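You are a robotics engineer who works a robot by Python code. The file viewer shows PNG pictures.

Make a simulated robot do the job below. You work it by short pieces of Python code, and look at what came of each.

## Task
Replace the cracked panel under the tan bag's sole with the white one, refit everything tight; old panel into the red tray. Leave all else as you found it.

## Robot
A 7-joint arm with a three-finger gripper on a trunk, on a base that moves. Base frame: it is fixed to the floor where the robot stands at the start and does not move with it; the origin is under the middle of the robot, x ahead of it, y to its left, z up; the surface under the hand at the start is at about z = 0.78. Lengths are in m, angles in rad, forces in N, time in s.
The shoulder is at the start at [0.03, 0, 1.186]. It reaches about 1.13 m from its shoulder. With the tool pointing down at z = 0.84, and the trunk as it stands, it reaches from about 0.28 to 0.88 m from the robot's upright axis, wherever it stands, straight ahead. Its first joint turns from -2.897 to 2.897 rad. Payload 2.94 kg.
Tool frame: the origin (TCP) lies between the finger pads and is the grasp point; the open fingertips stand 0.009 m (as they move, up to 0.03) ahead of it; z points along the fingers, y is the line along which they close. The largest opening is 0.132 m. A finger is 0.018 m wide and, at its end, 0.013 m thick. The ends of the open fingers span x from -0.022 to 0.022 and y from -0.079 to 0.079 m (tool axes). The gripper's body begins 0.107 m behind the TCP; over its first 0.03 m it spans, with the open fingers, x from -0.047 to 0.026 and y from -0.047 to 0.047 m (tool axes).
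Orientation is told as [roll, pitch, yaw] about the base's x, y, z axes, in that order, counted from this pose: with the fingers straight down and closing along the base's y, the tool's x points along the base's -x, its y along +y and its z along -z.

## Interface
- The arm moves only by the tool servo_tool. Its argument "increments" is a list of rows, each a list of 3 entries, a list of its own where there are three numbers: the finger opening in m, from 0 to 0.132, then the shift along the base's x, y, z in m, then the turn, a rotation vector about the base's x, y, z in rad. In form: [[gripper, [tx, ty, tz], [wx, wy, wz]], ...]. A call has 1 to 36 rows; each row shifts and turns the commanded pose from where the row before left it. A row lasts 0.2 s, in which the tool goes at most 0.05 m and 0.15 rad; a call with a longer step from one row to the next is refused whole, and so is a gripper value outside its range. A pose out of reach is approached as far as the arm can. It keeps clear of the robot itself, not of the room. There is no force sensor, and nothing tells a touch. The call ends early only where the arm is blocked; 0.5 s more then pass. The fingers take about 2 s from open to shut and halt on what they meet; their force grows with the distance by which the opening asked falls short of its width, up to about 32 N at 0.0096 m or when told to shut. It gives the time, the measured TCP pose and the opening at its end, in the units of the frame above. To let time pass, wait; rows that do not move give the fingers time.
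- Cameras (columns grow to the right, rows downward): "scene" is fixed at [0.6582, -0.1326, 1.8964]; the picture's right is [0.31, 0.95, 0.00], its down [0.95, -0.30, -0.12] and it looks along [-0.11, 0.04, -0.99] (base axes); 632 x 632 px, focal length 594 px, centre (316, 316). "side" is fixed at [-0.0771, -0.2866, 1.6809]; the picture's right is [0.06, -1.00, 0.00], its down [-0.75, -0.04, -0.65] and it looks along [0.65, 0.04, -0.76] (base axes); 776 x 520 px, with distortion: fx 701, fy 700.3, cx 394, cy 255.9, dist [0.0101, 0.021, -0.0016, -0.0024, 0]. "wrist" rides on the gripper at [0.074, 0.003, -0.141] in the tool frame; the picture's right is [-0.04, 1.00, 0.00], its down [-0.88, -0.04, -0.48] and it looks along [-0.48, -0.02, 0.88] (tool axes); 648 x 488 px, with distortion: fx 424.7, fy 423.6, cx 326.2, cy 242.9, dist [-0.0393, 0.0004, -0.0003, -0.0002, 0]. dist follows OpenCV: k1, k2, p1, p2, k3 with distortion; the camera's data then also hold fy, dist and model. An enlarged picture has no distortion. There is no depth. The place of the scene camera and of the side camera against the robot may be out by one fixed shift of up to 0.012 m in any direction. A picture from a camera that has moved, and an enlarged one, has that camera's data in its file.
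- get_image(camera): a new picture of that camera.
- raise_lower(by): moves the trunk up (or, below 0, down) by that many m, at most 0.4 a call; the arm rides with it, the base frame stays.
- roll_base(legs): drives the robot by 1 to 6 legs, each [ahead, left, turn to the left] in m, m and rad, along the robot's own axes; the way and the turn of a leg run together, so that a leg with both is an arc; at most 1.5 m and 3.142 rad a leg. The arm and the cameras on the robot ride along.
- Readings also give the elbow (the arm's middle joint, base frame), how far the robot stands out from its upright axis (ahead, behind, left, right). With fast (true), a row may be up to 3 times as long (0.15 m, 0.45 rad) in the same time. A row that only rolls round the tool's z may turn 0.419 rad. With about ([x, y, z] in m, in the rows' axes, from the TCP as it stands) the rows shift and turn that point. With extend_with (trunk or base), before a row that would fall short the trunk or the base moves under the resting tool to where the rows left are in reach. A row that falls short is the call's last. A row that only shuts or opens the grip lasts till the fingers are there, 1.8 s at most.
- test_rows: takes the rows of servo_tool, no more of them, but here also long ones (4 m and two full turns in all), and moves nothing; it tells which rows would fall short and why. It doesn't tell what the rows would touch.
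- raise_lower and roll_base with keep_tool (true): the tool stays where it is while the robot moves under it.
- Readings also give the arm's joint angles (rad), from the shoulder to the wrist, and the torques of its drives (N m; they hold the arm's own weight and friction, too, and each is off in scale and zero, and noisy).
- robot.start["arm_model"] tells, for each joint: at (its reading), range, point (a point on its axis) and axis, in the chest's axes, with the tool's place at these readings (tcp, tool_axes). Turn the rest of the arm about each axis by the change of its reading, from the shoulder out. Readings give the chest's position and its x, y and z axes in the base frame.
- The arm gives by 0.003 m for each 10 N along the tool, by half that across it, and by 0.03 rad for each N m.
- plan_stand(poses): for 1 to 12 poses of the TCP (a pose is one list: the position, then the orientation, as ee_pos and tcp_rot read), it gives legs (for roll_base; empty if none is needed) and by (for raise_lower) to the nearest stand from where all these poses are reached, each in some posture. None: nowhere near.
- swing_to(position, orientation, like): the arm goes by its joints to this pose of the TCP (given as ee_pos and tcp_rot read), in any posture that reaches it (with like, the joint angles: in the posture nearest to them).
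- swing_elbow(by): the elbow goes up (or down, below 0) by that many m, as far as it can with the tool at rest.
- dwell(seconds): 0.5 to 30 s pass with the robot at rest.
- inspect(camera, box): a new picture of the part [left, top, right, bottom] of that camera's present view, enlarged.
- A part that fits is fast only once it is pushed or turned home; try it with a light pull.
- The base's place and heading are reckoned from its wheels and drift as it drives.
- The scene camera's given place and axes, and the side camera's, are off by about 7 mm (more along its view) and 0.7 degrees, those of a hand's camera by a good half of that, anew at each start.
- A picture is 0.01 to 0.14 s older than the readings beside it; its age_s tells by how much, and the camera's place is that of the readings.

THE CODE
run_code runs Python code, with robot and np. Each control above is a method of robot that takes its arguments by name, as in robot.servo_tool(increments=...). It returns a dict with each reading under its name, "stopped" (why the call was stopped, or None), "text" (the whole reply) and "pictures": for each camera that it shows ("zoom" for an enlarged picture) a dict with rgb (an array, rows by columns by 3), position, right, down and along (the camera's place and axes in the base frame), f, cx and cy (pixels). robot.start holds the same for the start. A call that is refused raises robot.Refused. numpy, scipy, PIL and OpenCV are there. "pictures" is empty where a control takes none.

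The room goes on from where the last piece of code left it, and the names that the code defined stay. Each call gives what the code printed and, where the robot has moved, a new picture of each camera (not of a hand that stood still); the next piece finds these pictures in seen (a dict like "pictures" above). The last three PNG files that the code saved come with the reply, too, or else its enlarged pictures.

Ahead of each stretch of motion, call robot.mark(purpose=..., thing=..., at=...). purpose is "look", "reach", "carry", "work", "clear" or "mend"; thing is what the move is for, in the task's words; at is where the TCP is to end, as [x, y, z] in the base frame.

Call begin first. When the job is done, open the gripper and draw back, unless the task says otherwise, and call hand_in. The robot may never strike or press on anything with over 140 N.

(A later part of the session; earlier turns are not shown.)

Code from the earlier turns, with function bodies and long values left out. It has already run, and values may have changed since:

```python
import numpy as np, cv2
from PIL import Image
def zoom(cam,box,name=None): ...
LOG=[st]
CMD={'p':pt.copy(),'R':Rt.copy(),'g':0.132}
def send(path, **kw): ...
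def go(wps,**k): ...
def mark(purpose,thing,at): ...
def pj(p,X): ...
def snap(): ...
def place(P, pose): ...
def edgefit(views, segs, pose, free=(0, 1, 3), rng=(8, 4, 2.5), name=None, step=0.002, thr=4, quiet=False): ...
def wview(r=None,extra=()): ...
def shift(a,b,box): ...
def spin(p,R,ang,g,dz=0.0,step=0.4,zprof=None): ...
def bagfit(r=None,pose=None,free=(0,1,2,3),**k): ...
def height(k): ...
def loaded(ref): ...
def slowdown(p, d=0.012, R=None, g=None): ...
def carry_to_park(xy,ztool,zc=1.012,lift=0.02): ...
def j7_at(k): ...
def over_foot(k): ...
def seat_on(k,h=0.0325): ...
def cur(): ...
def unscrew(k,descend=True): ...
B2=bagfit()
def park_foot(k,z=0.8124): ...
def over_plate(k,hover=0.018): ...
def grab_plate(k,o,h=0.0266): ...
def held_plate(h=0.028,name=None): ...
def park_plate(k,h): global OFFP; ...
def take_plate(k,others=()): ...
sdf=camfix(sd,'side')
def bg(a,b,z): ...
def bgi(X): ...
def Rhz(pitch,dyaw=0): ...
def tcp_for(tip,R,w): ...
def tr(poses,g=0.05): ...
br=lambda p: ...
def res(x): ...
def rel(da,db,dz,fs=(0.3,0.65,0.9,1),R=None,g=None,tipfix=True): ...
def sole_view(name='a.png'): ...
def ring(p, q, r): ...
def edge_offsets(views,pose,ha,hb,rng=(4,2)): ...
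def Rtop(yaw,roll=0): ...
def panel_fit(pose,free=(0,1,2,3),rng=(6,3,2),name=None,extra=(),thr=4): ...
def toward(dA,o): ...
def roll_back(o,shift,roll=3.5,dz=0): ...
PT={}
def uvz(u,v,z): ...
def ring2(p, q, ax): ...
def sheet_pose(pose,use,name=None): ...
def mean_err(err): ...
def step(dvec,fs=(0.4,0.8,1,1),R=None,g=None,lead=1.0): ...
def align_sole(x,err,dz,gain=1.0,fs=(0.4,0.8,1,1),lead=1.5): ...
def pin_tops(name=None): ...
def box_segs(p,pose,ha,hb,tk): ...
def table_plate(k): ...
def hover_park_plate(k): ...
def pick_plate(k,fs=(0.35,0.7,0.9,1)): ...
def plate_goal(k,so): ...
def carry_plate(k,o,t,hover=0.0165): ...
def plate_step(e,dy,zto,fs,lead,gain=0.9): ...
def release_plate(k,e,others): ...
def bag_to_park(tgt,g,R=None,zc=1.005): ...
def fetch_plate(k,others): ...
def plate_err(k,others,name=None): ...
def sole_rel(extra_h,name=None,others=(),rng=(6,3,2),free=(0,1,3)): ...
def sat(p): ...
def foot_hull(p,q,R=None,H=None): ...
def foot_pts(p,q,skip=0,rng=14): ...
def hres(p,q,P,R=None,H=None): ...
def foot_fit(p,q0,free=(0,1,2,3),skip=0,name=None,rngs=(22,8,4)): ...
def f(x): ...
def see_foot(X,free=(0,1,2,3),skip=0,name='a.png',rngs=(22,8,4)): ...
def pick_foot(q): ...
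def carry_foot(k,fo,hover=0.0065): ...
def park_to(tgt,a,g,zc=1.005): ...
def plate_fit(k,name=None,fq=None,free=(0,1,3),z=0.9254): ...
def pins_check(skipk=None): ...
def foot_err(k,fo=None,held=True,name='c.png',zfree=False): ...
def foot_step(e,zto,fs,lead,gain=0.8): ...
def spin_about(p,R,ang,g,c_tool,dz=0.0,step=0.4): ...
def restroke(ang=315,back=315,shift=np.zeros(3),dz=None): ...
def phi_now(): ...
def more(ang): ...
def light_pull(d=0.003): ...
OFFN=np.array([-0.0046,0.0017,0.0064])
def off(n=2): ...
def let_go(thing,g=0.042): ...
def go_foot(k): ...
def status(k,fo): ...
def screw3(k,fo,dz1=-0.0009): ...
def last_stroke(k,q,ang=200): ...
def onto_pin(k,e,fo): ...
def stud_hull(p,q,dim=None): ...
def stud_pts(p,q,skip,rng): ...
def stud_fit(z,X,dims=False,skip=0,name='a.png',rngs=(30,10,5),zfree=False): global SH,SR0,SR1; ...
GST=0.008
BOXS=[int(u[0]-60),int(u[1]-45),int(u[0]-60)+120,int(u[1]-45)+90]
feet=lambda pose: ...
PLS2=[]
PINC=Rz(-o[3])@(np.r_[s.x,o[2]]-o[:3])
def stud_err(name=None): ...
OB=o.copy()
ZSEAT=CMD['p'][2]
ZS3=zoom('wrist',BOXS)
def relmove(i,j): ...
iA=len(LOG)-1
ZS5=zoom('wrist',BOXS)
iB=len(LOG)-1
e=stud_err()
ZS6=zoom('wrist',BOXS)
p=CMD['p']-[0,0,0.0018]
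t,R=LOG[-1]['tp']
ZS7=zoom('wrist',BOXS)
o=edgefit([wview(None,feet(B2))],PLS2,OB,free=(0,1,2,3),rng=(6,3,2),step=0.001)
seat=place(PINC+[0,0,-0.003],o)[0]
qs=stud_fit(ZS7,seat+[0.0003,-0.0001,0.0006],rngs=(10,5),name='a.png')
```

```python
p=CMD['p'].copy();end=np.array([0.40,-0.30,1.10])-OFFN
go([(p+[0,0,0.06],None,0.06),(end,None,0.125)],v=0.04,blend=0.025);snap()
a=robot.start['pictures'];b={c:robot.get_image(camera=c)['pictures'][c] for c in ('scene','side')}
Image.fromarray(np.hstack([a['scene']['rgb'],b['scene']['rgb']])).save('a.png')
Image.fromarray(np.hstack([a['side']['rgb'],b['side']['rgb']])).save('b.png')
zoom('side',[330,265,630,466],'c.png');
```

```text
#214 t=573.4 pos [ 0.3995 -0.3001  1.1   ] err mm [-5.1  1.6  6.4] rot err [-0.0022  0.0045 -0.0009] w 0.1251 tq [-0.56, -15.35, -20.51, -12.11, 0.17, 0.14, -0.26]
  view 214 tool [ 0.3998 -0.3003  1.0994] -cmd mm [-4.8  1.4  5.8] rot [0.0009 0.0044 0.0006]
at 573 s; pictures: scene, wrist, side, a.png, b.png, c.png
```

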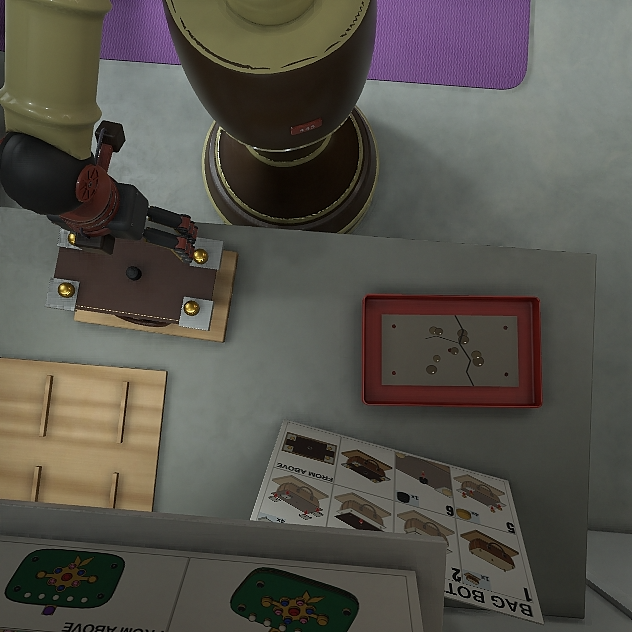

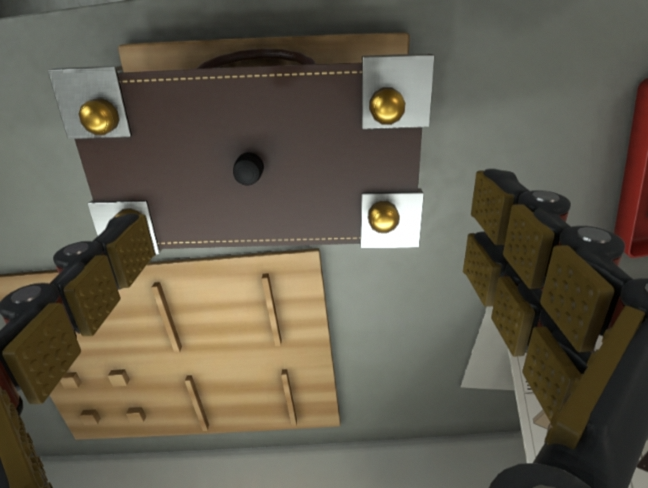

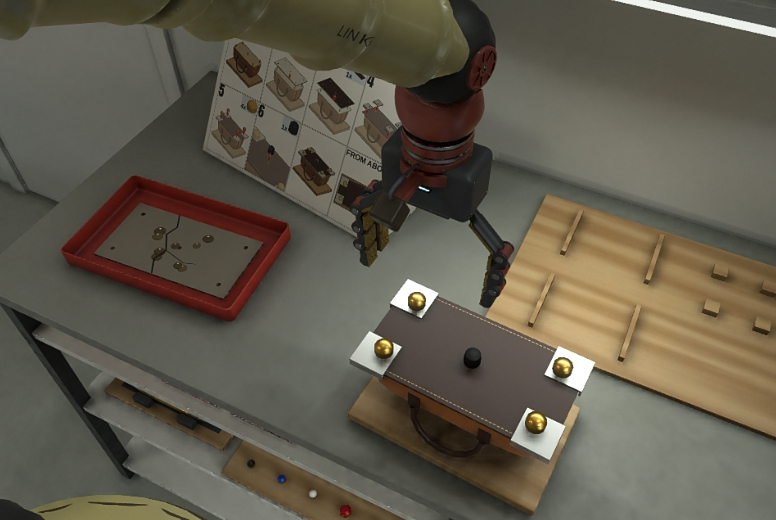

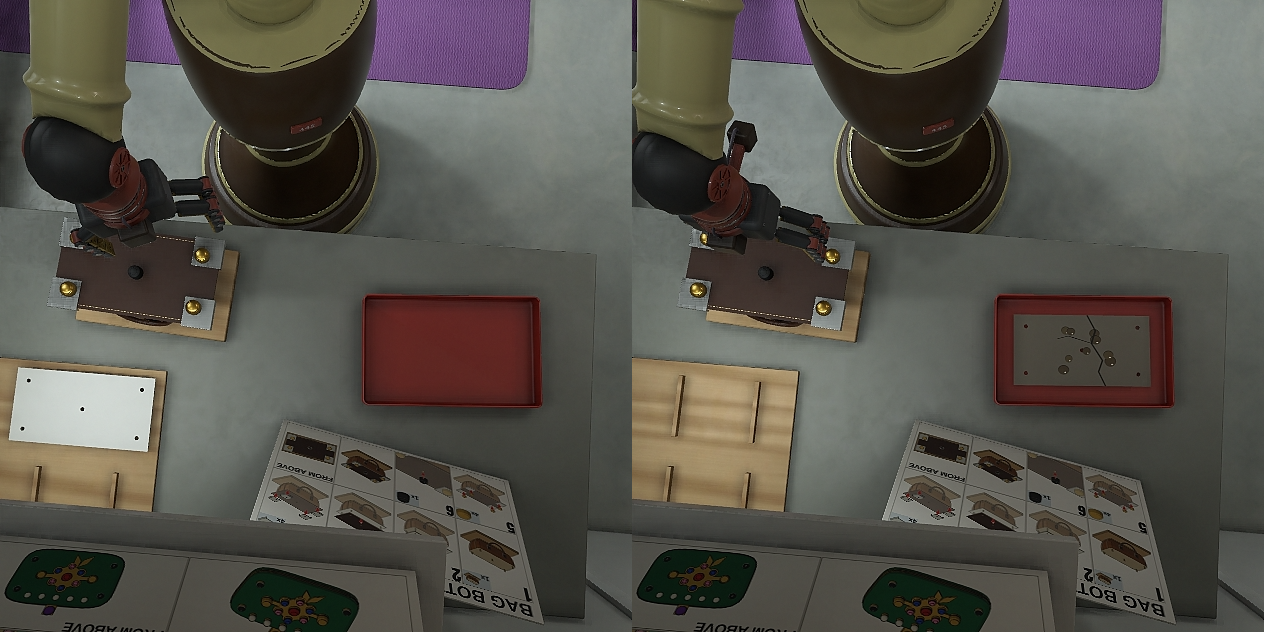

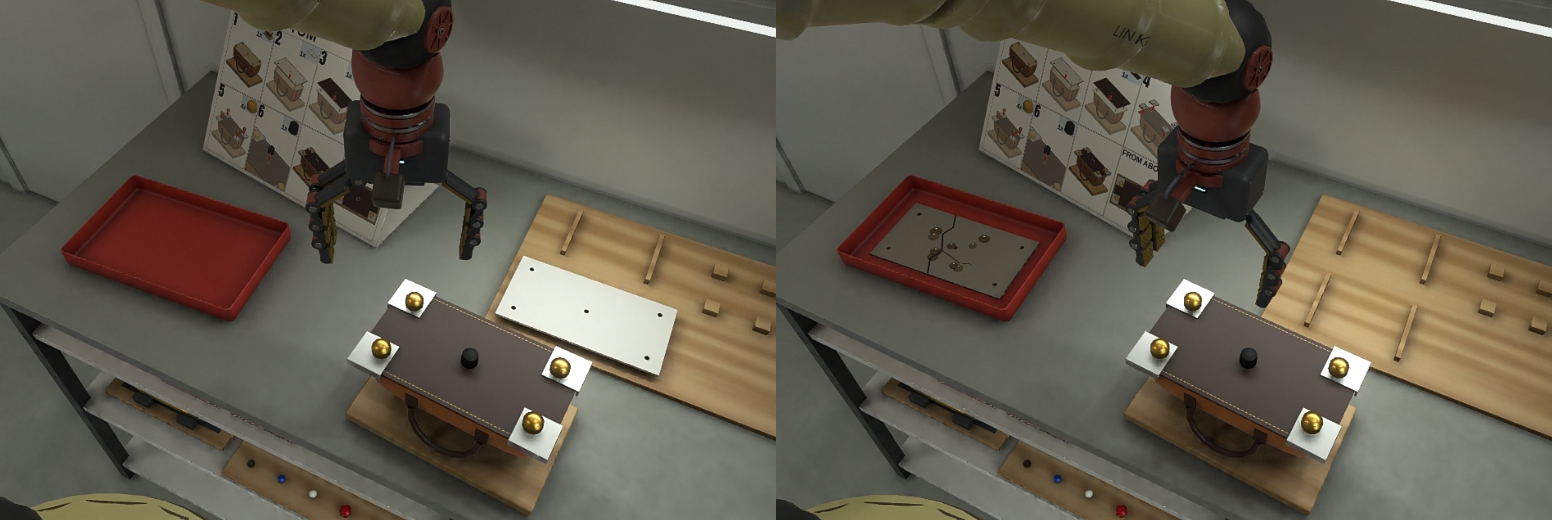

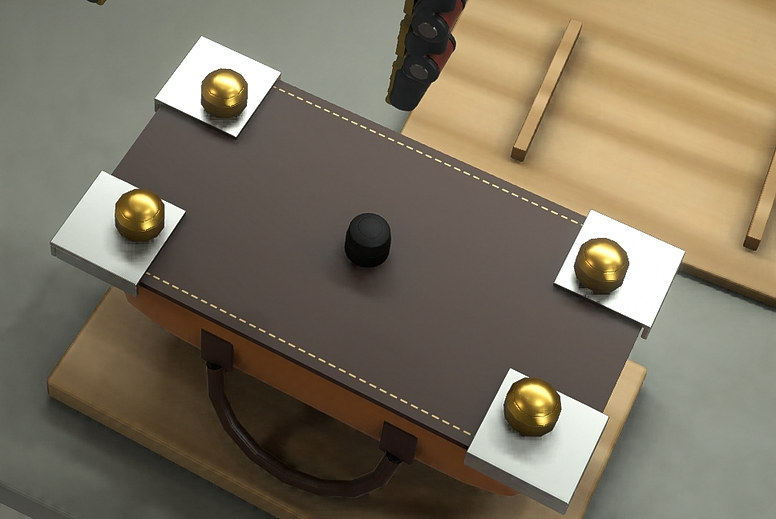

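```python
A,B=a['side'],b['side']
for n,(u,v),h in (('foot FL',(414,300),9),('foot NL',(381,348),9),('foot FR',(560,368),9),('foot NR',(533,422),10),('stud',(469,358),13),('handle',(440,440),24),('tab L',(410,400),12),('tab R',(481,437),12),('board corner L',(352,412),12),('board corner near',(528,505),12),('tray',(232,310),14),('sheet',(240,150),20)):
    print(n,shift(A,B,(u-h,v-h,u+h,v+h)))
print('px per mm of height',(pj(sdf,PT['C']+[0,0,0.001])-pj(sdf,PT['C']))[0])
```

```text
foot FL (array([ 2.47, -0.18]), 0.965)
foot NL (array([ 2.74, -0.07]), 0.981)
foot FR (array([ 2.62, -0.24]), 0.976)
foot NR (array([ 2.98, -0.26]), 0.98)
stud (array([ 2.73, -0.29]), 0.998)
handle (array([2.67, 0.01]), 0.981)
tab L (array([ 2.66, -0.09]), 0.983)
tab R (array([ 2.46, -0.38]), 0.988)
board corner L (array([ 2.21, -0.03]), 0.993)
board corner near (array([ 2.82, -0.43]), 0.996)
tray (array([-0.16,  0.18]), 0.948)
sheet (array([ 0.01, -0.02]), 0.998)
px per mm of height [ 0.0677 -0.4369]
at 573 s; pictures: none, as the robot has not moved
```

Request:
hand_in()

```text
Handed in.
```

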